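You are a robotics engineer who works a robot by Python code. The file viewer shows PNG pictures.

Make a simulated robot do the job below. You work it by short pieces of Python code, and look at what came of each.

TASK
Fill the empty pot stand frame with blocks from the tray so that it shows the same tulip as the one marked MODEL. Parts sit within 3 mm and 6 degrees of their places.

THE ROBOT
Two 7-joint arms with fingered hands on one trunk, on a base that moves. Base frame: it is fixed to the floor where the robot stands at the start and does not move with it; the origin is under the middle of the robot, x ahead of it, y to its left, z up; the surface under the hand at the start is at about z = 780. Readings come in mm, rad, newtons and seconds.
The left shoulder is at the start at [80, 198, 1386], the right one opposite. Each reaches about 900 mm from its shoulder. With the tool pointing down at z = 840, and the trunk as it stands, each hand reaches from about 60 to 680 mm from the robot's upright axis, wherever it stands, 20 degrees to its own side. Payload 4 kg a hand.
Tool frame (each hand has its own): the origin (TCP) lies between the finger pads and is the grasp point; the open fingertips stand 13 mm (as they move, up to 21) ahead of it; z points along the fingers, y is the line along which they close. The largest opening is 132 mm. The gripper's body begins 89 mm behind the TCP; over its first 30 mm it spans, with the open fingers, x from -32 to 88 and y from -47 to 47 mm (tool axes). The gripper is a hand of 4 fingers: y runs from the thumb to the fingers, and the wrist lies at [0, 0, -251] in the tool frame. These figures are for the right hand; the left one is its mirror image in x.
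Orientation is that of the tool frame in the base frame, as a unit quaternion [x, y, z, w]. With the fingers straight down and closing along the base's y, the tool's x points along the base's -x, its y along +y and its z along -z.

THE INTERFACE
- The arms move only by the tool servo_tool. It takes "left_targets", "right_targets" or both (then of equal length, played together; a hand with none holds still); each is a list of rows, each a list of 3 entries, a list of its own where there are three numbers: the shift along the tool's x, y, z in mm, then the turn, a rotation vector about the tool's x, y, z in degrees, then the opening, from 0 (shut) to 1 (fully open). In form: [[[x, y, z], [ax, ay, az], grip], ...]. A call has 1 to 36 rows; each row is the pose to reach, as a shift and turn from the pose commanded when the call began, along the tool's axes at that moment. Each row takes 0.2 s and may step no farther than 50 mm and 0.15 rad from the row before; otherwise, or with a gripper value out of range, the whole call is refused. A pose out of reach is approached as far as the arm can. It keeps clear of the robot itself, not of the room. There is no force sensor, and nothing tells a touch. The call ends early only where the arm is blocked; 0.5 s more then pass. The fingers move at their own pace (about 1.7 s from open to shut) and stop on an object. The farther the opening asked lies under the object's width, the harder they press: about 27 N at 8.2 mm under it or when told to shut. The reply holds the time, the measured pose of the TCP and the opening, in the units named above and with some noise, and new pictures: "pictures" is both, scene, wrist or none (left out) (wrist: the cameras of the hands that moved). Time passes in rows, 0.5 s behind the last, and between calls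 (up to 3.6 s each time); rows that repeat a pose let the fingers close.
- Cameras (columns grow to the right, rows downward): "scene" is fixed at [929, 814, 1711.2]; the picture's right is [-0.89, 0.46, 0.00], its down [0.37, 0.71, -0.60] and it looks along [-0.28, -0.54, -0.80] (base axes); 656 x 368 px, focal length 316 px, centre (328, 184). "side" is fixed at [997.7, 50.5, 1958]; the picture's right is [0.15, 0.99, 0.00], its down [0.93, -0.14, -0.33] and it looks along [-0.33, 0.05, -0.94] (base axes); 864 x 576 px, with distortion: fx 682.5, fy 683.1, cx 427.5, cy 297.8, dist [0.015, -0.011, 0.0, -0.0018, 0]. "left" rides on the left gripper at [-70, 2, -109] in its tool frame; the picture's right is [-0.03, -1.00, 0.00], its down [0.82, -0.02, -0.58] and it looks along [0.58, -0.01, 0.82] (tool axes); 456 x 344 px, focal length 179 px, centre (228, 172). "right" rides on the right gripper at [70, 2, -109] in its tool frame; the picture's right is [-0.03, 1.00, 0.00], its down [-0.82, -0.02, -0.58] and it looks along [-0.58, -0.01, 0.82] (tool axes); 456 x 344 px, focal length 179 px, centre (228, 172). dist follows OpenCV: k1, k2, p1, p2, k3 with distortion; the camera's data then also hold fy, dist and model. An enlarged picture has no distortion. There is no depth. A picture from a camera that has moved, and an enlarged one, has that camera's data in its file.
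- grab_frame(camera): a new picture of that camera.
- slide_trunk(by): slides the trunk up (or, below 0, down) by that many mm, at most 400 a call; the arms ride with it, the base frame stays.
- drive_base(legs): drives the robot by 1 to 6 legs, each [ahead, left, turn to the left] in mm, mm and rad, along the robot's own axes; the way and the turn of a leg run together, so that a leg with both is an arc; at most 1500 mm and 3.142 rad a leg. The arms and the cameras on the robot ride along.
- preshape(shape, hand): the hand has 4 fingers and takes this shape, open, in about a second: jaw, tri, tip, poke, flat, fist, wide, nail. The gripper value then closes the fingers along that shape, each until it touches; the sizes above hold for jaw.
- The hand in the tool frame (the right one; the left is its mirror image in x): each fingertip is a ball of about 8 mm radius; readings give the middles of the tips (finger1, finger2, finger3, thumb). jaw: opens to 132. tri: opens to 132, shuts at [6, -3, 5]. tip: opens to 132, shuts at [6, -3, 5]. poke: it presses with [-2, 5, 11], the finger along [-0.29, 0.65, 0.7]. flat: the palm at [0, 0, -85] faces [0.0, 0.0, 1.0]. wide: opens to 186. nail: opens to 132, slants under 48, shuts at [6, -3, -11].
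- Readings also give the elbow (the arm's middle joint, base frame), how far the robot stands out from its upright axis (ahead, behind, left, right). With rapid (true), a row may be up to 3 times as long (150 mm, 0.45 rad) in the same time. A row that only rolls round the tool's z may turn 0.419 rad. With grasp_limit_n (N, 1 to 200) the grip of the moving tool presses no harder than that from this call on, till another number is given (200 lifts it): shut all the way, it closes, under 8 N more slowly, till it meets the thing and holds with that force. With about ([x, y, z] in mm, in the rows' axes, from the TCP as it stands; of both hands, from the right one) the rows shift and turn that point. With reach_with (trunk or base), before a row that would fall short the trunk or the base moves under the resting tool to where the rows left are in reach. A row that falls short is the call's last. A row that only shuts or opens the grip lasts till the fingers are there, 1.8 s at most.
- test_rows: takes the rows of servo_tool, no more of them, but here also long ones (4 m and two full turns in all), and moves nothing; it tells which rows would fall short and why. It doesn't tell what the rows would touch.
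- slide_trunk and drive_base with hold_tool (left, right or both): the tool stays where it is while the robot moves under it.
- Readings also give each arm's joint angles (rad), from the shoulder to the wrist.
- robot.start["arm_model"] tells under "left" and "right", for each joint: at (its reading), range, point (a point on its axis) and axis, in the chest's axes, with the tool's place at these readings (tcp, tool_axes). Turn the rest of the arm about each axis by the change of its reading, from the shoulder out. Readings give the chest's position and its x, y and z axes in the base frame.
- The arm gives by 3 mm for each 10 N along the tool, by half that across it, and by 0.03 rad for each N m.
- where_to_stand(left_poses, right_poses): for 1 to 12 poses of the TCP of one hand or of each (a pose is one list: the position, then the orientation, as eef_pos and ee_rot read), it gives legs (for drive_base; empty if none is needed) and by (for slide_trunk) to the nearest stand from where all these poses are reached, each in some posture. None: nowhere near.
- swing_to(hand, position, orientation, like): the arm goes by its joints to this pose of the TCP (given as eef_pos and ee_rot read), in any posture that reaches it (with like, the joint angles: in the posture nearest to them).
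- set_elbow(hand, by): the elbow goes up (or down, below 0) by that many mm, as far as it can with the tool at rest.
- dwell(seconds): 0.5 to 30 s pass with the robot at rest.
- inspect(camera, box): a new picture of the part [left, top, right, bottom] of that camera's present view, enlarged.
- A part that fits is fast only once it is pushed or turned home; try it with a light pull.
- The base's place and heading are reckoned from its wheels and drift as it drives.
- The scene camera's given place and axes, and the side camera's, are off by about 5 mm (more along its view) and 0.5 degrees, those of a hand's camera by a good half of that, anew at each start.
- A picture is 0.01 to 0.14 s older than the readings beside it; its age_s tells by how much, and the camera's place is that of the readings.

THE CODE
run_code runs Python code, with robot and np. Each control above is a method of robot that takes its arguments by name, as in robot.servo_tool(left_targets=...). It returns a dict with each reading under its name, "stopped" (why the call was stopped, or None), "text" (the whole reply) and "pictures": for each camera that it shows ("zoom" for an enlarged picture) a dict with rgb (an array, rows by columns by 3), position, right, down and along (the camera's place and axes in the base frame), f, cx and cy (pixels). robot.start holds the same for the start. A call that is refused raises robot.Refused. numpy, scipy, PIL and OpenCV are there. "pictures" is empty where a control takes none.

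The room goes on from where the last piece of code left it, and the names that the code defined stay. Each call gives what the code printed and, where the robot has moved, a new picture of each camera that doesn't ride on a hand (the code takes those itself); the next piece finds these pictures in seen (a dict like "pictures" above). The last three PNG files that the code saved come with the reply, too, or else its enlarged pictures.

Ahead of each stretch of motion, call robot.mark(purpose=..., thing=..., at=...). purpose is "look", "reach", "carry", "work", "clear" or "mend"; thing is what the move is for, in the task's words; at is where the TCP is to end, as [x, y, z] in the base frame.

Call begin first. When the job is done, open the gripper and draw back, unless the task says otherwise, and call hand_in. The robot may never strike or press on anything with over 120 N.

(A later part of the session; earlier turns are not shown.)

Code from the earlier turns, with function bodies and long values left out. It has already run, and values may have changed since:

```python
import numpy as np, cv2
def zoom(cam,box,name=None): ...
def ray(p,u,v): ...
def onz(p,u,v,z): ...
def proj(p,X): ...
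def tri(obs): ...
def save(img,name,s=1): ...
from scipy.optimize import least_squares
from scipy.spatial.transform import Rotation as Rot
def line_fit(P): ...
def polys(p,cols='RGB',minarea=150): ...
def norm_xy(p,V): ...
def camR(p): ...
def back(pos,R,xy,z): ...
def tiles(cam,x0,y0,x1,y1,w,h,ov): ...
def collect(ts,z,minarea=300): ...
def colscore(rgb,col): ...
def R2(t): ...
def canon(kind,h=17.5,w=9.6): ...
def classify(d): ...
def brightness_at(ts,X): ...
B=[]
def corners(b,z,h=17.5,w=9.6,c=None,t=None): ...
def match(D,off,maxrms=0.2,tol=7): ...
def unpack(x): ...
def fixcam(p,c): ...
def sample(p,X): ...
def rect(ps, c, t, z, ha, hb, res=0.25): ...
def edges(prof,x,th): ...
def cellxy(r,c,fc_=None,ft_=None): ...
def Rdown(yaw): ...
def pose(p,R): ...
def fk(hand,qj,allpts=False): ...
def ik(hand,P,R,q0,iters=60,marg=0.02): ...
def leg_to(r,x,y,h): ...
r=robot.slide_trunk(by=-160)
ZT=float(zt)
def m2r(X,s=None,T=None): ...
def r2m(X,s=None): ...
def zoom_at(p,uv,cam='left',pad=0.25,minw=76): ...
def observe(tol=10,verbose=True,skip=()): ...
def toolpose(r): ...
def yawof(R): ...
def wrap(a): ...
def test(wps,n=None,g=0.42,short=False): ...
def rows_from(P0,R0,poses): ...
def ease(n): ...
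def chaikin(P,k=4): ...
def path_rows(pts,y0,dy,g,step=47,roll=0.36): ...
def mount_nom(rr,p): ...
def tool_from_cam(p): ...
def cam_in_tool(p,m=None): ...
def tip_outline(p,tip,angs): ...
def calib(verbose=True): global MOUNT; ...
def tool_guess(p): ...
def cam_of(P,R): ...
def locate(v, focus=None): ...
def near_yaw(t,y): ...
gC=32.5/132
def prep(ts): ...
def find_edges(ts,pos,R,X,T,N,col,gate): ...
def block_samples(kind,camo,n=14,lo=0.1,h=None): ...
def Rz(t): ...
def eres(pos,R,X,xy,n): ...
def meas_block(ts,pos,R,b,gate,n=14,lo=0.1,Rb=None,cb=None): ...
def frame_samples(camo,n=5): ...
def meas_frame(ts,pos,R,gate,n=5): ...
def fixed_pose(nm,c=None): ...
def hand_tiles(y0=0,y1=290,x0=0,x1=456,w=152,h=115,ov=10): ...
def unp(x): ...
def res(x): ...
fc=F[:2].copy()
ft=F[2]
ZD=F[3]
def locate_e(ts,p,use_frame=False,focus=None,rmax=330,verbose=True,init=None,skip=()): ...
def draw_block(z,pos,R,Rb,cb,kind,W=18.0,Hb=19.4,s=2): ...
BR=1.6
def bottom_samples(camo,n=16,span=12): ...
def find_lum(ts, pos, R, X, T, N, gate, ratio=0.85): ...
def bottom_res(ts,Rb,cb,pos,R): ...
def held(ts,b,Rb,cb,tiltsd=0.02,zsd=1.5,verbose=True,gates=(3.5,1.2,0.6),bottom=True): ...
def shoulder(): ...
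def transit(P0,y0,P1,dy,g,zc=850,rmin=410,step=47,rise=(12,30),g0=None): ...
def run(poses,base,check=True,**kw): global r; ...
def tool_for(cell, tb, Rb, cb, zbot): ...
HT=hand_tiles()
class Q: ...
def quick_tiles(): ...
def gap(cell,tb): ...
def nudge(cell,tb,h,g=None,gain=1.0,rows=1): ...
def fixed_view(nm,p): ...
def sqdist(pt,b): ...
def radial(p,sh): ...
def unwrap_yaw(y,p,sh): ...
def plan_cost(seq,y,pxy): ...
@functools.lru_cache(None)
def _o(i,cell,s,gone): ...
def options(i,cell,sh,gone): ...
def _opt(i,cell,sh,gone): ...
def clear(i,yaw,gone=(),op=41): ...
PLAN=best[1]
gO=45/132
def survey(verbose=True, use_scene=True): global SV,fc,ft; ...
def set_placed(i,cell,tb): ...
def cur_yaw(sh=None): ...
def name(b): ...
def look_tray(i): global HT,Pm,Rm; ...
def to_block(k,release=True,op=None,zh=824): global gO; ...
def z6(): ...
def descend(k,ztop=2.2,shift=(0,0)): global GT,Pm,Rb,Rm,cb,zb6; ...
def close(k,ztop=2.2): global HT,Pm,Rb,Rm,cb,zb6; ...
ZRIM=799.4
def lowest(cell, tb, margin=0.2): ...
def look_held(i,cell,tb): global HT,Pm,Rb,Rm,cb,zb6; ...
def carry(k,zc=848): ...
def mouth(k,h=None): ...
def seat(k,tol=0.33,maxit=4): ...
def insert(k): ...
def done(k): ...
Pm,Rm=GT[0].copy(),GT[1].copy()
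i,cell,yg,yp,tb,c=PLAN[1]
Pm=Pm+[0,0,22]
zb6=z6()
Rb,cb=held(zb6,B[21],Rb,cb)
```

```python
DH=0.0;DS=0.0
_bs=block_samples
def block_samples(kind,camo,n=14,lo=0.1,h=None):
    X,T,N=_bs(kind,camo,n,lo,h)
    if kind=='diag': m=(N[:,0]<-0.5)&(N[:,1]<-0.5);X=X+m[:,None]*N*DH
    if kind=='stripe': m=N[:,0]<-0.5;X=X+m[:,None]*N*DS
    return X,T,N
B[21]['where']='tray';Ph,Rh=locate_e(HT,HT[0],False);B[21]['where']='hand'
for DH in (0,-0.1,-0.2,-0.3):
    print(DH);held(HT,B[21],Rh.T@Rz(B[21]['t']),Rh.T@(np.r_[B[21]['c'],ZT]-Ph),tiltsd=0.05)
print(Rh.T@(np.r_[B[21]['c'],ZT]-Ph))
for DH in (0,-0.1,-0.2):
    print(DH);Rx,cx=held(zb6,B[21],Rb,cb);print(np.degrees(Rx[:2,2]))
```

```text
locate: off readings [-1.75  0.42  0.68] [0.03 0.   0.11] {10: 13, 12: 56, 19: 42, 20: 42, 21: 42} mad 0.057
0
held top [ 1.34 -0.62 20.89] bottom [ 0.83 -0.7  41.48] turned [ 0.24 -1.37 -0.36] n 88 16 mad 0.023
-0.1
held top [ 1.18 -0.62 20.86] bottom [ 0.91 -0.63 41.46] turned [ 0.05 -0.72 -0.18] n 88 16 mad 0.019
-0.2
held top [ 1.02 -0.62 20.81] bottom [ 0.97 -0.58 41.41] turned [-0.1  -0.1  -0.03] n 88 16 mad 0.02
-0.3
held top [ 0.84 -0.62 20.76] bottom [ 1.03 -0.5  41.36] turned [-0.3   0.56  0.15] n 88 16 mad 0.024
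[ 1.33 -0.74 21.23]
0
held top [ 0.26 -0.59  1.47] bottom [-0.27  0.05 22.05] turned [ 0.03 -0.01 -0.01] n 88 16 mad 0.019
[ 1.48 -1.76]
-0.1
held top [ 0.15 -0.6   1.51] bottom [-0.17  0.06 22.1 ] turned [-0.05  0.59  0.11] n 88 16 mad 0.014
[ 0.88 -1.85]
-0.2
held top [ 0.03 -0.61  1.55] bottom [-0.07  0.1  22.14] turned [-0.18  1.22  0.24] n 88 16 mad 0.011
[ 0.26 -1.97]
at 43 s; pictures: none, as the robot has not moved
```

```python
DH=-0.21;HH=17.345;BW=18.04;BH=20.64
held(HT,B[21],Rh.T@Rz(B[21]['t']),Rh.T@(np.r_[B[21]['c'],ZT]-Ph),tiltsd=0.05)
Rb,cb=held(zb6,B[21],Rb,cb)
def look_held(i,cell,tb,tiltsd=0.008):
    global Pm,Rm,Rb,cb,HT,zb6
    HT=hand_tiles(0,250);Pm,Rm=locate_e(HT,r['pictures']['left'],True,rmax=260)
    zb6=z6();Rb,cb=held(zb6,B[i],Rb,cb,tiltsd=tiltsd)
    return gap(cell,tb)
def carry(k,zc=848,rise=(12,30)):
    i,cell,yg,yp,tb,c=PLAN[k];b=B[i]
    Pt,Rt=tool_for(cell,tb,Rb,cb,812);y0=cur_yaw();y1=yp+wrap(yawof(Rt)-yp)
    robot.mark(purpose='carry',thing=name(b)+' to its cell in the pot stand frame',at=[float(a) for a in m2r([*Pt[:2],815])])
    ps=transit(Pm,y0,Pt,y1-y0,gC,zc=zc,rise=rise);tilt=Rot.from_matrix(Rt@Rdown(y1).T).as_rotvec();n=len(ps)
    ps=[(P,Rot.from_rotvec(tilt*(j+1)/n).as_matrix()@R,g) for j,(P,R,g) in enumerate(ps)]
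    run(ps+[ps[-1]],(Pm,Rm));look_held(i,cell,tb,0.02)
def hmouth(cell,tb):
    lo=lowest(cell,tb);q=np.abs(R2(-ft)@(cellxy(*cell)-fc));return max(ZRIM-ZD if (q[0]>70 or q[1]>50) else 0,lo)
def mouth(k,above=1.5):
    i,cell,yg,yp,tb,c=PLAN[k];h=hmouth(cell,tb)+above;Rw=Rm@Rb
    if np.degrees(np.linalg.norm(Rw[:2,2]))>1.3: Pt,Rt=tool_for(cell,tb,Rb,cb,ZD+h)
    else: Pt,Rt,_=nudge(cell,tb,h)[0]
    print('   lowest',round(lowest(cell,tb),2),'going to',round(h,2))
    ps=[(np.r_[Pt[:2],Pm[2]+(Pt[2]-Pm[2])*u],Rt,gC) for u in (0.5,0.9,1.0,1.0)]
    run(ps,(Pm,Rm));return look_held(i,cell,tb)
carry(1,rise=None);mouth(1)
save(zoom('left',[165,105,305,210]),'blk',1.5)
```

```text
held top [ 1.17 -0.62 21.12] bottom [ 1.14 -0.57 41.76] turned [-0.12 -0.06 -0.01] n 88 16 mad 0.021
held top [ 0.18 -0.61  1.81] bottom [ 0.1   0.1  22.44] turned [-0.18  1.25  0.25] n 88 16 mad 0.011
t 46.7 rows 14 stopped None w 35.6 q [1.731, 0.3, 0.75, 0.792, 2.33, 2.299, -1.396] chest z 1247.4
locate: off readings [ 0.04 -1.61 -0.72] [-0.11 -0.07 -0.03] {14: 56, 15: 31, 'frame': 74} mad 0.073
held top [ 0.09 -0.57  1.92] bottom [-0.24  0.1  22.54] turned [ 0.12 -0.7  -0.21] n 65 16 mad 0.017
>> cell (2, 3) off a,b [ 2.44 -0.9 ] yaw -0.09 underside over dividers 10.25 lean [ 0.07 -0.38]
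>> cell (2, 3) off a,b [ 2.44 -0.9 ] yaw -0.09 underside over dividers 10.25 lean [ 0.07 -0.38]
   lowest -3.33 going to 4.1
t 48.0 rows 4 stopped None w 35.9 q [1.735, 0.291, 0.745, 0.801, 2.337, 2.286, -1.391] chest z 1247.4
locate: off readings [ 1.32 -1.49 -1.45] [0.01 0.06 0.17] {14: 56, 15: 40, 'frame': 79} mad 0.077
held top [-0.57 -0.52  0.34] bottom [-0.93  0.15 20.97] turned [-0.01 -0.08  0.13] n 64 16 mad 0.02
>> cell (2, 3) off a,b [-0.13  0.69] yaw -0.19 underside over dividers 7.21 lean [ 0.08 -0.53]
at 48 s; pictures: scene, side, blk.png
```

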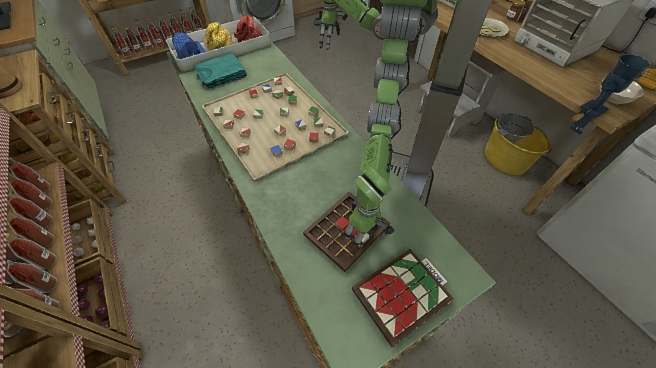

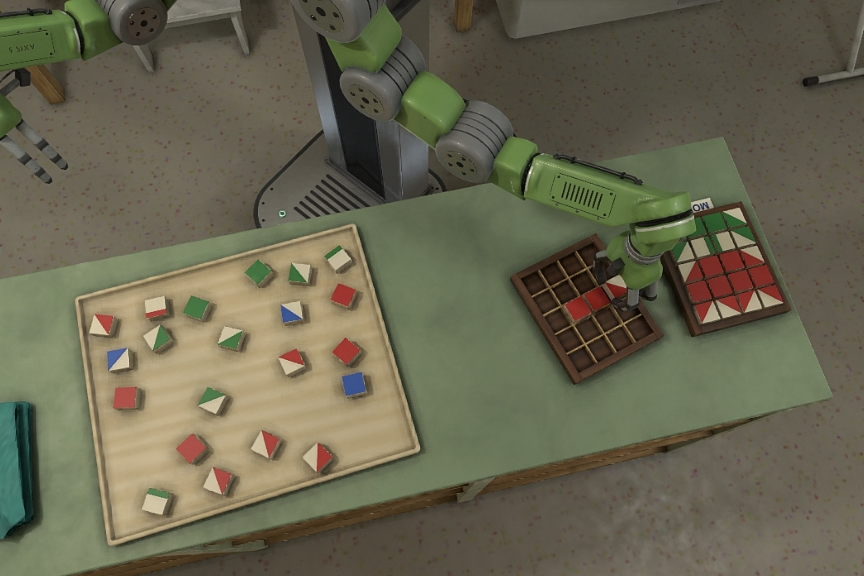

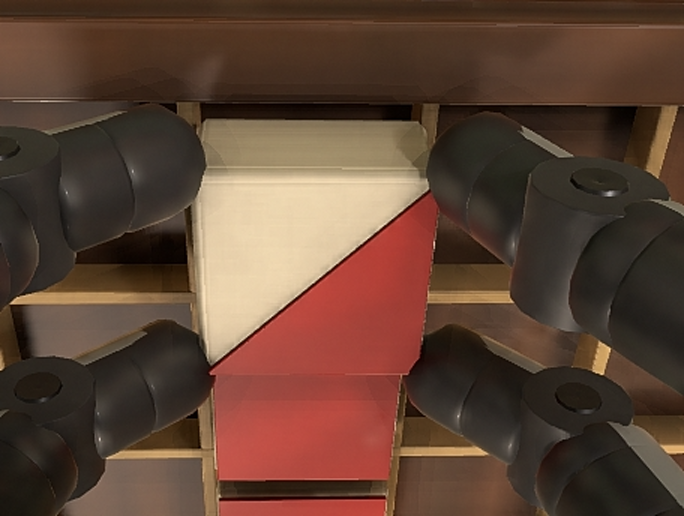

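```python
def side_samples(kind,camo,n=14):
    X=[];T=[];N=[]
    white={'full':[],'diag':[2,3],'stripe':[1,2,3]}[kind]
    for k in white:
        nn=np.array([np.cos(k*np.pi/2),np.sin(k*np.pi/2),0]);t=np.array([-nn[1],nn[0],0]);c=nn*(BW-BR)+[0,0,-(0.6+BR)]
        dx=(camo-c)@nn;dz=camo[2]-c[2]
        if not -35<dx<-3: continue
        a=np.arctan2(-dx,dz)+BR/np.hypot(dx,dz);x=c+BR*(nn*np.cos(a)+np.array([0,0,np.sin(a)]))
        for s_ in np.linspace(-9,9,n):
            y=x+s_*t
            if kind=='stripe' and y[0]>6: continue
            X.append(y);T.append(t);N.append(nn)
    return np.array(X).reshape(-1,3),np.array(T).reshape(-1,3),np.array(N).reshape(-1,3)
def held(ts,b,Rb,cb,tiltsd=0.02,zsd=1.5,verbose=True,gates=(3.5,1.2,0.6),bottom=True,sides=True):
    pos,R=cam_of(np.zeros(3),np.eye(3));x=np.zeros(6);nb=ns=0
    for gi,gate in enumerate(gates):
        Rc=Rot.from_rotvec(x[3:]).as_matrix()@Rb;cc=cb+x[:3]
        X,N,xy,nn=meas_block(ts,pos,R,b,gate,24,0.14,Rc,cc);n0=len(X);sg=np.full(n0,0.25)
        if gi>=1:
            for on,smp,s_ in ((bottom,bottom_samples(Rc.T@(pos-cc)),0.22),(sides,side_samples(b['kind'],Rc.T@(pos-cc)),0.25)):
                if not on or not len(smp[0]): continue
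                Xb,Tb,Nb=smp;I,xyb,nb_=find_lum(ts,pos,R,Xb@Rc.T+cc,Tb@Rc.T,Nb@Rc.T,gate)
                if s_==0.22: nb=len(I)
                else: ns=len(I)
                X=np.vstack([X,Xb[I]]);xy=np.vstack([xy,xyb]);nn=np.vstack([nn,nb_]);sg=np.r_[sg,np.full(len(I),s_)]
        def f(x): return np.r_[x[:3]/[3,3,zsd],x[3:]/[tiltsd,tiltsd,0.05],eres(pos,R,X@(Rot.from_rotvec(x[3:]).as_matrix()@Rb).T+cb+x[:3],xy,nn)/sg]
        def fr(x): v=f(x);c=max(0.6,gate/1.0);v[6:]=np.sign(v[6:])*c*np.sqrt(np.log1p((v[6:]/c)**2));return v
        s=least_squares(fr,x,x_scale=[1,1,1,.02,.02,.02]);x=s.x
    Rn=Rot.from_rotvec(x[3:]).as_matrix()@Rb;cn=cb+x[:3];rs=f(x)[6:]*sg
    if verbose: print('held top',cn,'bottom',cn-BH*Rn[:,2],'lean',np.degrees(Rn[:2,2]),'n',n0,nb,ns,'mad',round(np.median(np.abs(rs)),3),'bot/side res',np.round([np.median(rs[n0:n0+nb]) if nb else 0,np.median(rs[n0+nb:]) if ns else 0],2))
    return Rn,cn
def look_held(i,cell,tb,tiltsd=0.008,zsd=0.2):
    global Pm,Rm,Rb,cb,HT,zb6,RC
    HT=hand_tiles(0,250);Pm,Rm=locate_e(HT,r['pictures']['left'],True,rmax=260);blend()
    zb6=z6();Rb,cb=held(zb6,B[i],Rb,cb,tiltsd=tiltsd,zsd=zsd)
    return gap(cell,tb)
RC=Rm.copy();NB=1
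def blend():
    global RC,NB
    d=Rot.from_matrix(Rm@RC.T).as_rotvec();NB+=1;RC=Rot.from_rotvec(d*max(0.08,1/NB)).as_matrix()@RC;print('   actual minus commanded turn',np.degrees(d))
def run(poses,base,check=True,absolute=False,**kw):
    # shifts are reckoned from the measured place, along the commanded axes
    global r,RC
    ps=[(P,R if absolute else R@base[1].T@RC,g) for P,R,g in poses];rows=rows_from(base[0],RC,ps)
    if check and len(poses)>8:
        t=robot.test_rows(left_targets=rows)['text'].split('\n')[0]
        if 'every row' not in t: raise RuntimeError(t)
    r=robot.servo_tool(left_targets=rows,pictures='wrist',**kw);RC=ps[-1][1].copy()
    print('t',r['time'],'rows',len(rows),'stopped',r['stopped'],'w',r['left_width'],'q',r['left_joint angles'],'chest z',r['chest position'][2])
    if r['stopped']: print(r['text'])
    return r
cb=np.array([0.15,-0.6,1.85]);i,cell,yg,yp,tb,c=PLAN[1]
Rx,cx=held(zb6,B[21],Rb,cb,zsd=3);Rb,cb=held(zb6,B[21],Rb,cb,zsd=0.2);gap(cell,tb)
pos,R=cam_of(np.zeros(3),np.eye(3));save(draw_block(zb6[0],pos,R,Rb,cb,'diag',s=2),'held')
```

```text
held top [ 1.29 -1.29  4.38] bottom [ 0.54 -0.54 24.99] lean [ 2.08 -2.08] n 48 16 14 mad 0.04 bot/side res [-0.03  0.05]
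held top [ 0.15 -0.86  1.96] bottom [-0.33 -0.15 22.58] lean [ 1.32 -1.97] n 48 16 14 mad 0.036 bot/side res [-0.01  0.15]
>> cell (2, 3) off a,b [0.22 0.07] yaw -0.18 underside over dividers 5.61 lean [ 0.18 -0.84]
at 48 s; pictures: held.png
```

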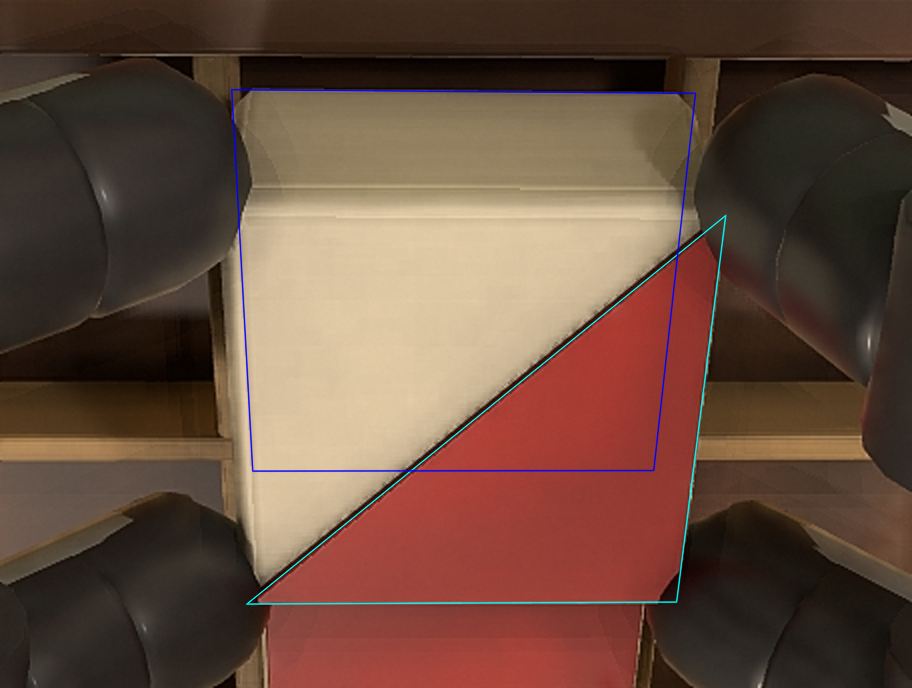

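```python
held.__defaults__=(0.02,1.5,True,(3.5,1.2,0.6),True,False)
Rb=Rot.from_rotvec([0,0,0]).as_matrix()@Rb
Rb,cb=held(zb6,B[21],Rb,np.array([0.18,-0.61,1.81]),zsd=0.15);e,ey,h=gap(cell,tb)
def centre(k,tol=0.42,maxit=3):
    i,cell,yg,yp,tb,c=PLAN[k];hm=hmouth(cell,tb)
    for it in range(maxit+1):
        e,ey,h=gap(cell,tb) if it==0 else (e,ey,h)
        if np.abs(e).max()+18*abs(ey)<tol and h<hm+2.2: return True
        if it==maxit: break
        ps=nudge(cell,tb,max(min(h,hm+0.9),hm+0.5),gain=0.9);run(ps+ps,(Pm,Rm));e,ey,h=look_held(i,cell,tb)
    print('NOT CENTRED');return False
def nudge(cell,tb,h,g=None,gain=1.0,rows=1):
    g=gC if g is None else g
    Rw=Rm@Rb;piv=Pm+Rm@(cb-BH*Rb[:,2]);e=piv[:2]-cellxy(*cell);ey=wrap(yawof(Rw)-tb);hh=piv[2]-ZD
    Rn=Rz(-ey if abs(ey)>0.005 else 0)@Rm;Pn=piv+np.r_[-gain*e,h-hh]-Rn@(cb-BH*Rb[:,2])
    return [(np.r_[Pn[:2],Pm[2]+(Pn[2]-Pm[2])*(k+1)/rows],Rn,g) for k in range(rows)]
if centre(1): print(insert(1))
save(zoom('left',[165,105,305,210]),'blk',1.5)
```

```text
held top [ 0.12 -0.8   1.81] bottom [-0.42 -0.1  22.43] lean [ 1.5  -1.94] n 48 16 0 mad 0.022 bot/side res [-0.01  0.  ]
>> cell (2, 3) off a,b [0.16 0.16] yaw -0.1 underside over dividers 5.77 lean [ 0.15 -1.01]
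>> cell (2, 3) off a,b [0.16 0.16] yaw -0.1 underside over dividers 5.77 lean [ 0.15 -1.01]
t 48.9 rows 2 stopped None w 35.7 q [1.735, 0.293, 0.737, 0.801, 2.344, 2.276, -1.384] chest z 1247.4
locate: off readings [-1.   -1.48  1.24] [-0.06 -0.03 -0.04] {14: 56, 15: 43, 'frame': 73} mad 0.074
   actual minus commanded turn [-0.04  0.02  0.04]
held top [ 0.   -0.55  1.81] bottom [-0.49  0.12 22.44] lean [ 1.35 -1.85] n 48 16 0 mad 0.017 bot/side res [0.01 0.  ]
>> cell (2, 3) off a,b [-0.19  0.04] yaw -0.06 underside over dividers 2.26 lean [ 0.1  -0.84]
>> cell (2, 3) off a,b [-0.19  0.04] yaw -0.06 underside over dividers 2.26 lean [ 0.1  -0.84]
t 49.8 rows 2 stopped None w 35.7 q [1.735, 0.295, 0.723, 0.803, 2.356, 2.258, -1.374] chest z 1247.4
locate: off readings [-1.51 -1.79 -0.49] [-0.    0.02  0.05] {14: 56, 15: 42, 'frame': 77} mad 0.071
   actual minus commanded turn [0.03 0.   0.  ]
held top [ 0.76 -0.62  1.84] bottom [ 0.44  0.01 22.47] lean [ 0.88 -1.74] n 48 16 0 mad 0.061 bot/side res [0.04 0.  ]
>> cell (2, 3) off a,b [ 0.16 -0.38] yaw 0.04 underside over dividers -2.66 lean [-0.04 -0.42]
   slip [ 0.75 -0.07  0.03] wanted -3.35 got -2.66
True
at 50 s; pictures: scene, side, blk.png
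```

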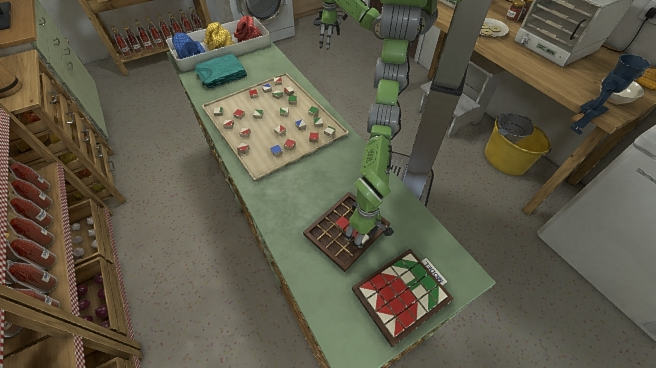

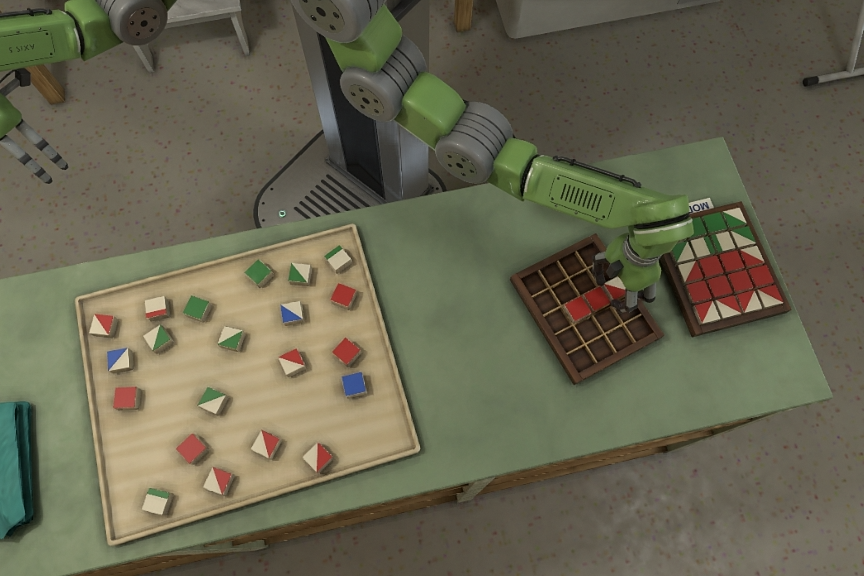

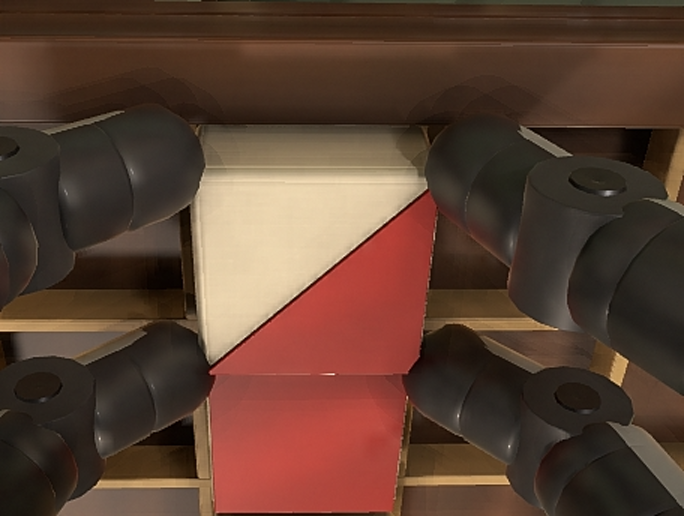

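```python
def with_tilt(ps,Rend,start=1):
    # commanded orientations: from the present one to Rend, the turn about the vertical as in ps
    y0=yawof(ps[0][1]);t0=Rot.from_matrix(RC@Rdown(yawof(RC)).T).as_rotvec();t1=Rot.from_matrix(Rend@Rdown(yawof(Rend)).T).as_rotvec();n=len(ps);out=[]
    for j,(P,R,g) in enumerate(ps):
        u=np.clip((j+1-start)/(n-2-start),0,1);out.append((P,Rot.from_rotvec(t0+(t1-t0)*u).as_matrix()@R,g))
    return out
def look_tray(i):
    global Pm,Rm,HT
    HT=hand_tiles();Pm,Rm=locate_e(HT,r['pictures']['left'],False,focus=i);blend()
    b=B[i];cx=Rm.T@(np.r_[b['c'],b['z']]-Pm);print('   block',i,'in tool',cx,'yaw off',round(np.degrees(wrap(4*(b['t']-yawof(Rm)))/4),2),'tool lean',np.degrees(Rm[:2,2]))
    Rx,c2=held(HT,b,Rm.T@Rz(b['t']),cx,tiltsd=0.05,verbose=False);print('   its own fit differs by',c2-cx,np.degrees(Rot.from_matrix(Rx@(Rm.T@Rz(b['t'])).T).as_rotvec()))
def to_block(k,release=True,op=None,zh=825,zc=845):
    global gO
    i,cell_,yg,yp,tb_,c=PLAN[k];b=B[i];gO=(op or (45 if c>4 else 42))/132
    y0=cur_yaw();P1=np.r_[b['c'],zh]
    if release:
        robot.mark(purpose='clear',thing='block set in the pot stand frame',at=[float(a) for a in m2r(Pm+[0,0,30])])
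        run([(Pm,Rm,45/132)],(Pm,Rm))
    robot.mark(purpose='reach',thing=name(b)+' in the tray',at=[float(a) for a in m2r([*b['c'],807])])
    ps=with_tilt(transit(Pm,y0,P1,yg-y0,gO,zc=zc,rise=(14,32),g0=45/132),Rdown(yg))
    run(ps,(Pm,Rm),absolute=True);look_tray(i)
def carry(k,zc=848,rise=(12,30)):
    i,cell,yg,yp,tb,c=PLAN[k];b=B[i]
    Pt,Rt=tool_for(cell,tb,Rb,cb,813);y0=cur_yaw();y1=yp+wrap(yawof(Rt)-yp)
    robot.mark(purpose='carry',thing=name(b)+' to its cell in the pot stand frame',at=[float(a) for a in m2r([*Pt[:2],815])])
    ps=with_tilt(transit(Pm,y0,Pt,y1-y0,gC,zc=zc,rise=rise),Rt)
    run(ps,(Pm,Rm),absolute=True);look_held(i,cell,tb,0.02,0.5)
def insert(k):
    global Pm,Rm,HT,zb6
    i,cell,yg,yp,tb,c=PLAN[k];lo=lowest(cell,tb);e,ey,h=gap(cell,tb)
    run(nudge(cell,tb,lo,rows=2 if h-lo<6.5 else 3,gain=0.7),(Pm,Rm))
    HT=hand_tiles(0,250);Pm,Rm=locate_e(HT,r['pictures']['left'],True,rmax=260);zb6=z6()
    Rx,cx=held(zb6,B[i],Rb,cb,tiltsd=0.01,zsd=0.5,bottom=False);e,ey,h=gap(cell,tb)
    print('   slip',cx-cb,'wanted',round(lo,2),'got',round(h,2));return abs(h-lo)<1.2 and np.linalg.norm(cx-cb)<0.8
done(1);to_block(2);survey(False)
save(r['pictures']['left'],'l',1.5);save(SV['side'][0],'sv')
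```

```text
t 51.1 rows 1 stopped None w 43.8 q [1.735, 0.295, 0.723, 0.803, 2.356, 2.258, -1.374] chest z 1247.4
t 55.8 rows 18 stopped None w 45.2 q [0.408, 0.574, 0.482, 0.716, 2.361, 2.204, -0.946] chest z 1248.0
locate: off readings [-1.42  0.09  0.51] [-0.15 -0.1  -0.01] {4: 37, 10: 18, 16: 42, 18: 54, 19: 42, 20: 14, 23: 6} mad 0.078
   actual minus commanded turn [ 0.   -0.31  0.05]
   block 19 in tool [ 1.16 -0.24 21.09] yaw off -0.05 tool lean [0.31 0.  ]
   its own fit differs by [-0.22 -0.01 -0.42] [-0.14  0.07  0.04]
frame moved [ 0.02 -0.06] 0.01 n 175
  placed 21 (2, 3) off [0.18 0.39] yaw 0.16 height 0.01 tilt [-0.18  0.73] [42, 42]
at 56 s; pictures: scene, side, l.png, sv.png
```

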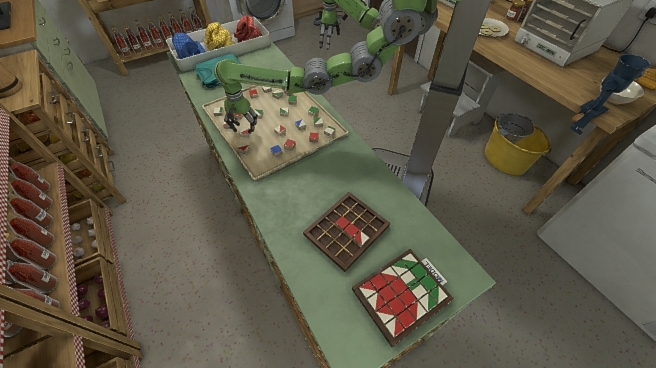

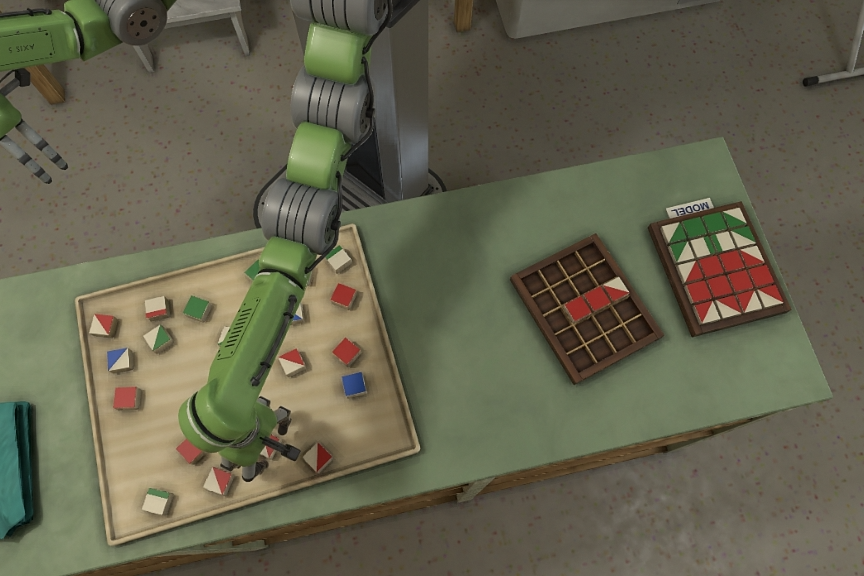

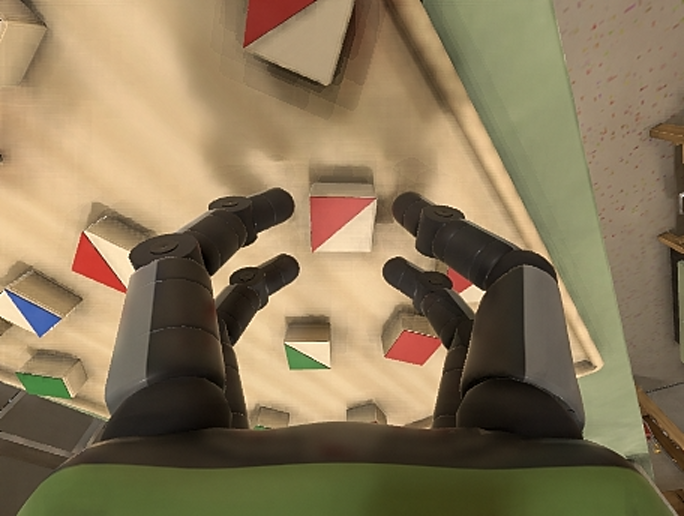

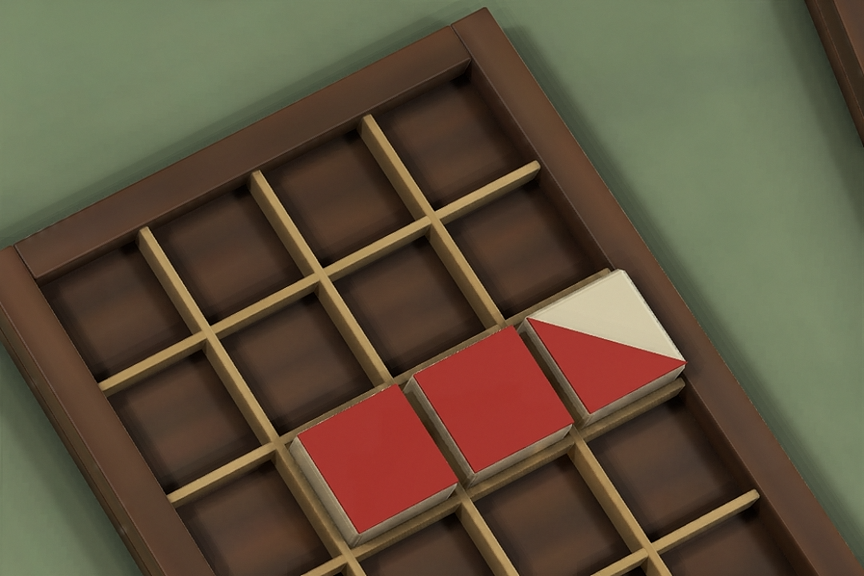

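```python
def grasp(k,ztop=2.5,shift=(0,0)):
    global Pm,Rm,Rb,cb,zb6,HT
    i,cell_,yg,yp,tb_,c=PLAN[k];b=B[i];ey=wrap(yg-yawof(Rm));Rg=Rz(ey)@Rm if np.degrees(np.linalg.norm(Rm[:2,2]))<0.6 else Rdown(yg)
    G=np.r_[b['c'],b['z']]-Rg@np.array([-shift[0],-shift[1],ztop])
    ps=[(np.r_[G[:2],Pm[2]+(G[2]-Pm[2])*u],Rg,gO) for u in (0.3,0.8,1.0)]+[(G,Rg,gO),(G,Rg,gC)]
    run(ps,(Pm,Rm));Pm,Rm=G,Rg;b['where']='hand'
    zb6=z6();Rb,cb=held(zb6,b,Rg.T@Rz(b['t']),np.array([0,0,2.1]))
    return abs(cb[0])<1.8 and abs(cb[1])<1.5 and 0.6<cb[2]<3.6 and np.degrees(np.linalg.norm(Rb[:2,2]))<3
k=2
if grasp(k):
    carry(k);mouth(k)
save(zoom('left',[165,105,305,210]),'blk',1.5)
```

```text
t 58.0 rows 5 stopped None w 34.0 q [0.405, 0.583, 0.431, 0.716, 2.402, 2.136, -0.902] chest z 1248.0
held top [ 0.43 -0.43  0.44] bottom [ 0.56 -0.17 21.08] lean [-0.35 -0.72] n 72 16 0 mad 0.011 bot/side res [-0.  0.]
at 58 s; pictures: scene, side, blk.png
```

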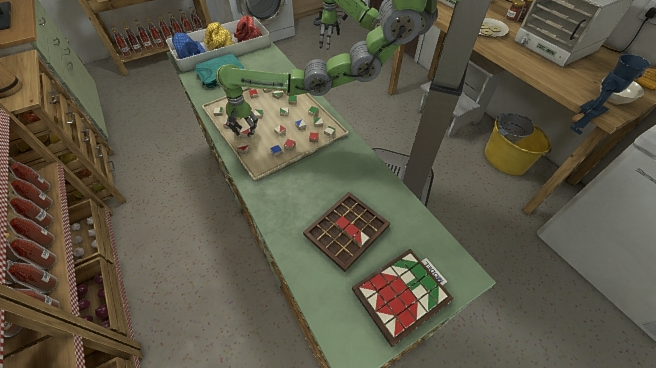

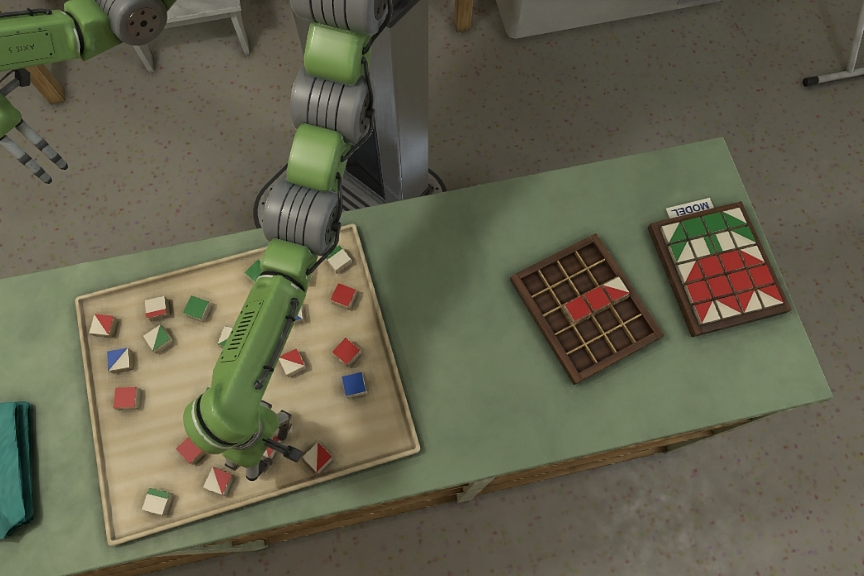

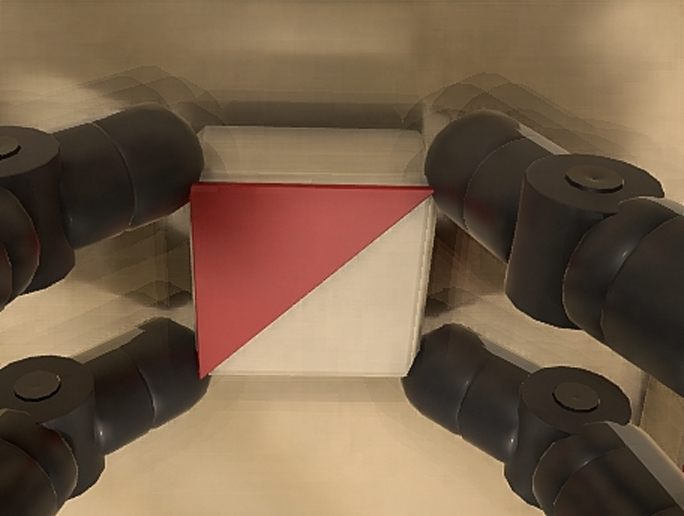

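```python
_held=held;SC=1+0.7*0.42/130
def held(ts,b,Rb,cb,*a,sc=None,verbose=True,**kw):
    sc=SC if sc is None else sc;pos=cam_of(np.zeros(3),np.eye(3))[0]
    Rn,cn=_held(ts,b,Rb,pos+(cb-pos)/sc,*a,verbose=verbose,**kw);return Rn,pos+(cn-pos)*sc
def look_tray(i):
    global Pm,Rm,HT,SC
    HT=hand_tiles();Pm,Rm=locate_e(HT,r['pictures']['left'],False,focus=i);blend()
    b=B[i];cx=Rm.T@(np.r_[b['c'],b['z']]-Pm);print('   block',i,'in tool',cx,'yaw off',round(np.degrees(wrap(4*(b['t']-yawof(Rm)))/4),2),'tool lean',np.degrees(Rm[:2,2]))
    Rx,c2=held(HT,b,Rm.T@Rz(b['t']),cx,tiltsd=0.05,verbose=False,sc=1);print('   its own fit differs by',c2-cx,np.degrees(Rot.from_matrix(Rx@(Rm.T@Rz(b['t'])).T).as_rotvec()))
    SC=1+0.7*np.clip(cx[2]-c2[2],-0.8,0.8)/(cx[2]+109)
Rb,cb=held(zb6,B[19],Rb,cb)
carry(k);mouth(k)
save(zoom('left',[165,105,305,210]),'blk',1.5)
```

```text
held top [ 0.41 -0.44  0.39] bottom [ 0.54 -0.12 21.03] lean [-0.37 -0.9 ] n 72 16 0 mad 0.007 bot/side res [0. 0.]
t 62.1 rows 18 stopped None w 33.9 q [1.653, 0.731, 0.389, 0.583, 2.436, 2.086, -1.182] chest z 1248.4
locate: off readings [-1.48 -2.99 -0.67] [-0.13  0.17  0.03] {15: 7, 21: 14, 'frame': 78} mad 0.039
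   actual minus commanded turn [-0.34  0.37 -0.08]
held top [ 0.31 -0.65  0.81] bottom [ 0.39 -0.44 21.45] lean [-0.22 -0.59] n 72 16 0 mad 0.017 bot/side res [0. 0.]
>> cell (4, 3) off a,b [-0.46 -1.99] yaw -0.28 underside over dividers 14.06 lean [0.16 0.05]
   lowest -5.91 going to 4.1
t 63.6 rows 4 stopped None w 33.9 q [1.655, 0.742, 0.356, 0.579, 2.459, 2.044, -1.161] chest z 1248.4
locate: off readings [ 0.42 -1.03 -1.9 ] [ 0.05 -0.03  0.03] {14: 7, 15: 6, 21: 8, 'frame': 81} mad 0.035
   actual minus commanded turn [ 0.03  0.17 -0.16]
held top [ 0.35 -0.65  0.86] bottom [ 0.42 -0.45 21.5 ] lean [-0.18 -0.56] n 72 16 0 mad 0.014 bot/side res [0. 0.]
>> cell (4, 3) off a,b [0.92 0.43] yaw -0.36 underside over dividers 4.02 lean [-0.09 -0.23]
at 64 s; pictures: scene, side, blk.png
```

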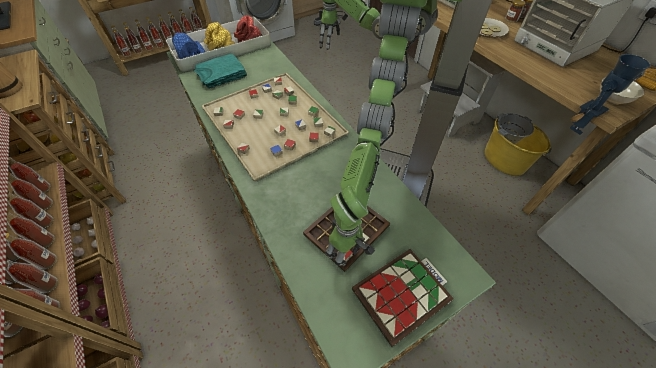

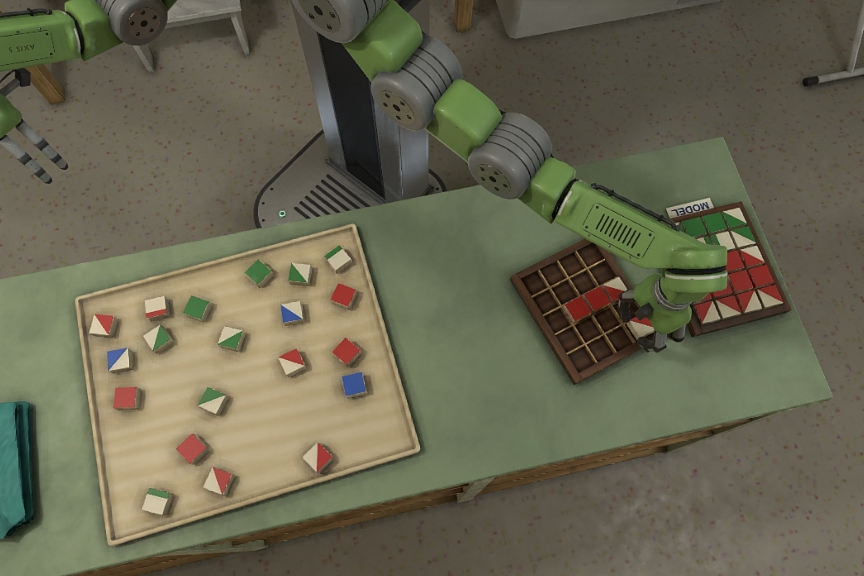

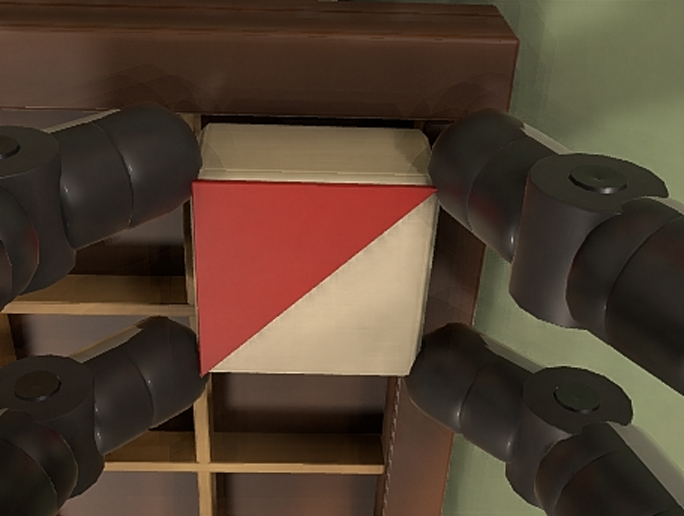

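```python
ok=centre(k) and insert(k);print(ok)
save(zoom('left',[165,105,305,210]),'blk',1.5)
```

```text
>> cell (4, 3) off a,b [0.92 0.43] yaw -0.36 underside over dividers 4.02 lean [-0.09 -0.23]
t 64.2 rows 2 stopped None w 33.9 q [1.658, 0.733, 0.361, 0.586, 2.464, 2.047, -1.157] chest z 1248.4
locate: off readings [ 0.46 -0.98  0.65] [-0.02  0.15 -0.14] {14: 6, 15: 7, 21: 11, 'frame': 81} mad 0.037
   actual minus commanded turn [-0.18 -0.24  0.  ]
held top [ 0.37 -0.65  0.9 ] bottom [ 0.45 -0.46 21.54] lean [-0.22 -0.52] n 72 16 0 mad 0.013 bot/side res [0.01 0.  ]
>> cell (4, 3) off a,b [ 0.37 -0.64] yaw 0.14 underside over dividers 3.95 lean [-0.43  0.12]
t 64.7 rows 2 stopped None w 33.9 q [1.658, 0.731, 0.363, 0.588, 2.464, 2.047, -1.157] chest z 1248.4
locate: off readings [ 1.65 -2.66  1.32] [ 0.06 -0.04  0.03] {14: 6, 15: 6, 21: 10, 'frame': 82} mad 0.033
   actual minus commanded turn [-0.12 -0.17 -0.03]
held top [ 0.37 -0.65  0.92] bottom [ 0.44 -0.47 21.56] lean [-0.2  -0.51] n 72 16 0 mad 0.01 bot/side res [0. 0.]
>> cell (4, 3) off a,b [-0.43 -0.54] yaw 0.13 underside over dividers 3.35 lean [-0.41  0.06]
t 65.2 rows 2 stopped None w 33.9 q [1.658, 0.737, 0.356, 0.585, 2.468, 2.042, -1.155] chest z 1248.4
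locate: off readings [-1.17 -2.78 -0.84] [-0.02 -0.08 -0.04] {14: 8, 15: 5, 21: 7, 'frame': 83} mad 0.042
   actual minus commanded turn [-0.12 -0.15 -0.01]
held top [ 0.38 -0.65  0.93] bottom [ 0.45 -0.47 21.57] lean [-0.19 -0.49] n 72 16 0 mad 0.01 bot/side res [0. 0.]
>> cell (4, 3) off a,b [-0.54  0.31] yaw 0.14 underside over dividers 2.58 lean [-0.43  0.06]
NOT CENTRED
False
at 65 s; pictures: scene, side, blk.png
```

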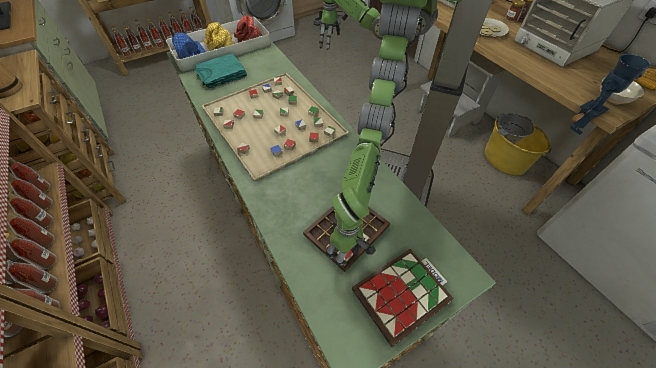

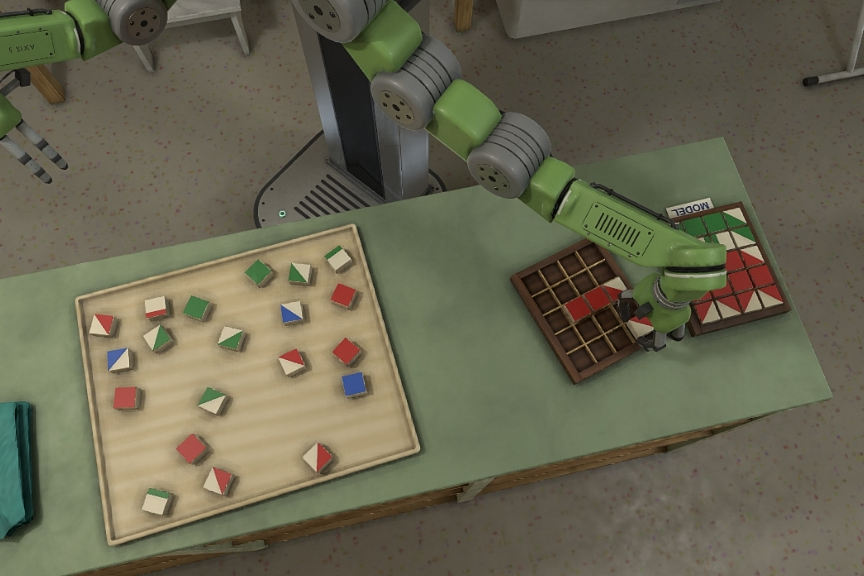

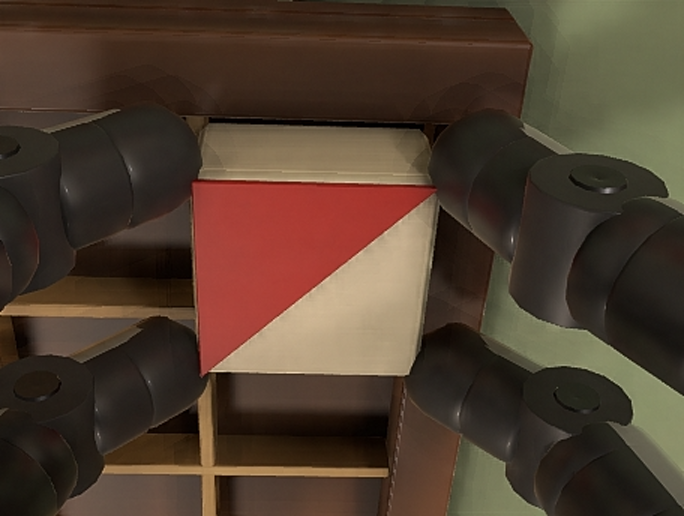

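```python
i,cell,yg,yp,tb,c=PLAN[k]
def settle(s=0.5):
    global r
    r=robot.dwell(seconds=s);r['pictures']=robot.grab_frame(camera='left')['pictures'];print('t',r['time'],'q',r['left_joint angles'])
settle();look_held(i,cell,tb);save(zb6[0],'blk')
```

```text
t 65.7 q [1.658, 0.737, 0.358, 0.585, 2.468, 2.042, -1.155]
locate: off readings [-1.06 -2.79 -0.92] [-0.04 -0.07 -0.04] {14: 8, 15: 6, 21: 7, 'frame': 83} mad 0.042
   actual minus commanded turn [-0.1  -0.15 -0.01]
held top [ 0.39 -0.65  0.94] bottom [ 0.45 -0.47 21.58] lean [-0.19 -0.48] n 72 16 0 mad 0.009 bot/side res [0. 0.]
>> cell (4, 3) off a,b [-0.47  0.33] yaw 0.14 underside over dividers 2.67 lean [-0.46  0.05]
at 66 s; pictures: scene, side, blk.png
```

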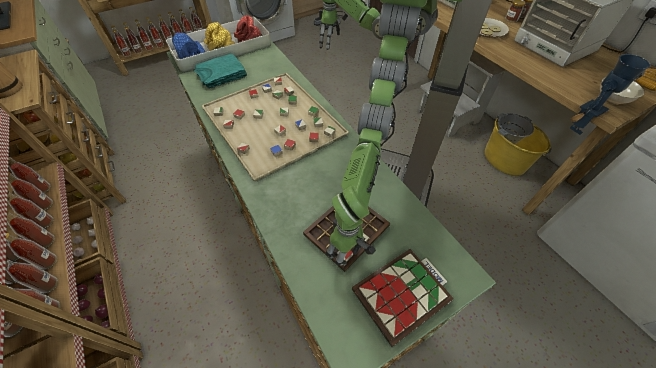

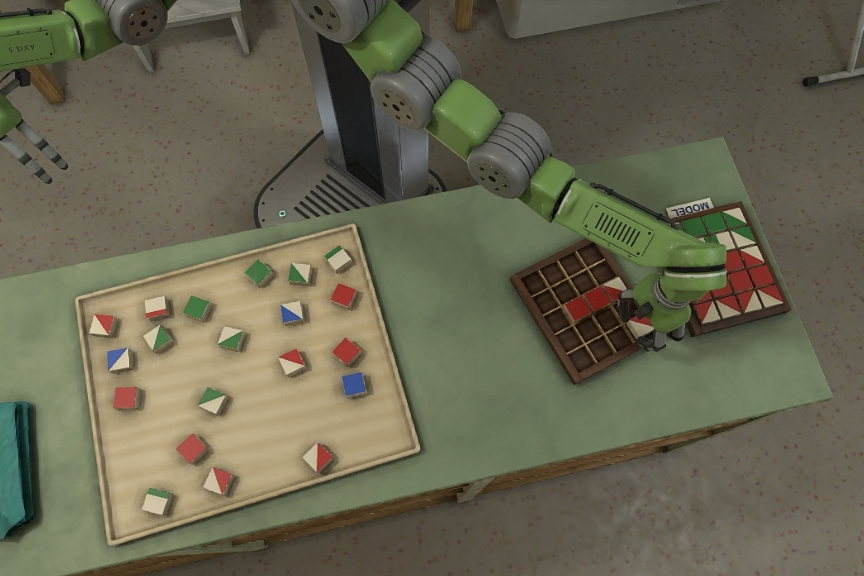

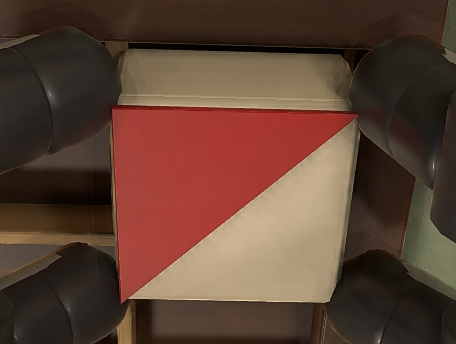

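```python
print(insert(k));save(zoom('left',[165,105,305,210]),'blk',1.5)
```

```text
>> cell (4, 3) off a,b [-0.47  0.33] yaw 0.14 underside over dividers 2.67 lean [-0.46  0.05]
t 66.6 rows 3 stopped None w 34.0 q [1.658, 0.754, 0.326, 0.574, 2.485, 2.009, -1.136] chest z 1248.4
locate: off readings [-1.29 -2.39 -0.66] [-0.01  0.19 -0.02] {14: 8, 21: 5, 'frame': 85} mad 0.029
held top [ 0.52 -0.56  0.93] bottom [ 0.59 -0.41 21.57] lean [-0.19 -0.42] n 72 0 0 mad 0.009 bot/side res [0 0]
>> cell (4, 3) off a,b [0.29 0.45] yaw 0.09 underside over dividers -5.29 lean [-0.36  0.09]
   slip [ 0.14  0.08 -0.02] wanted -6.08 got -5.29
True
at 67 s; pictures: scene, side, blk.png
```

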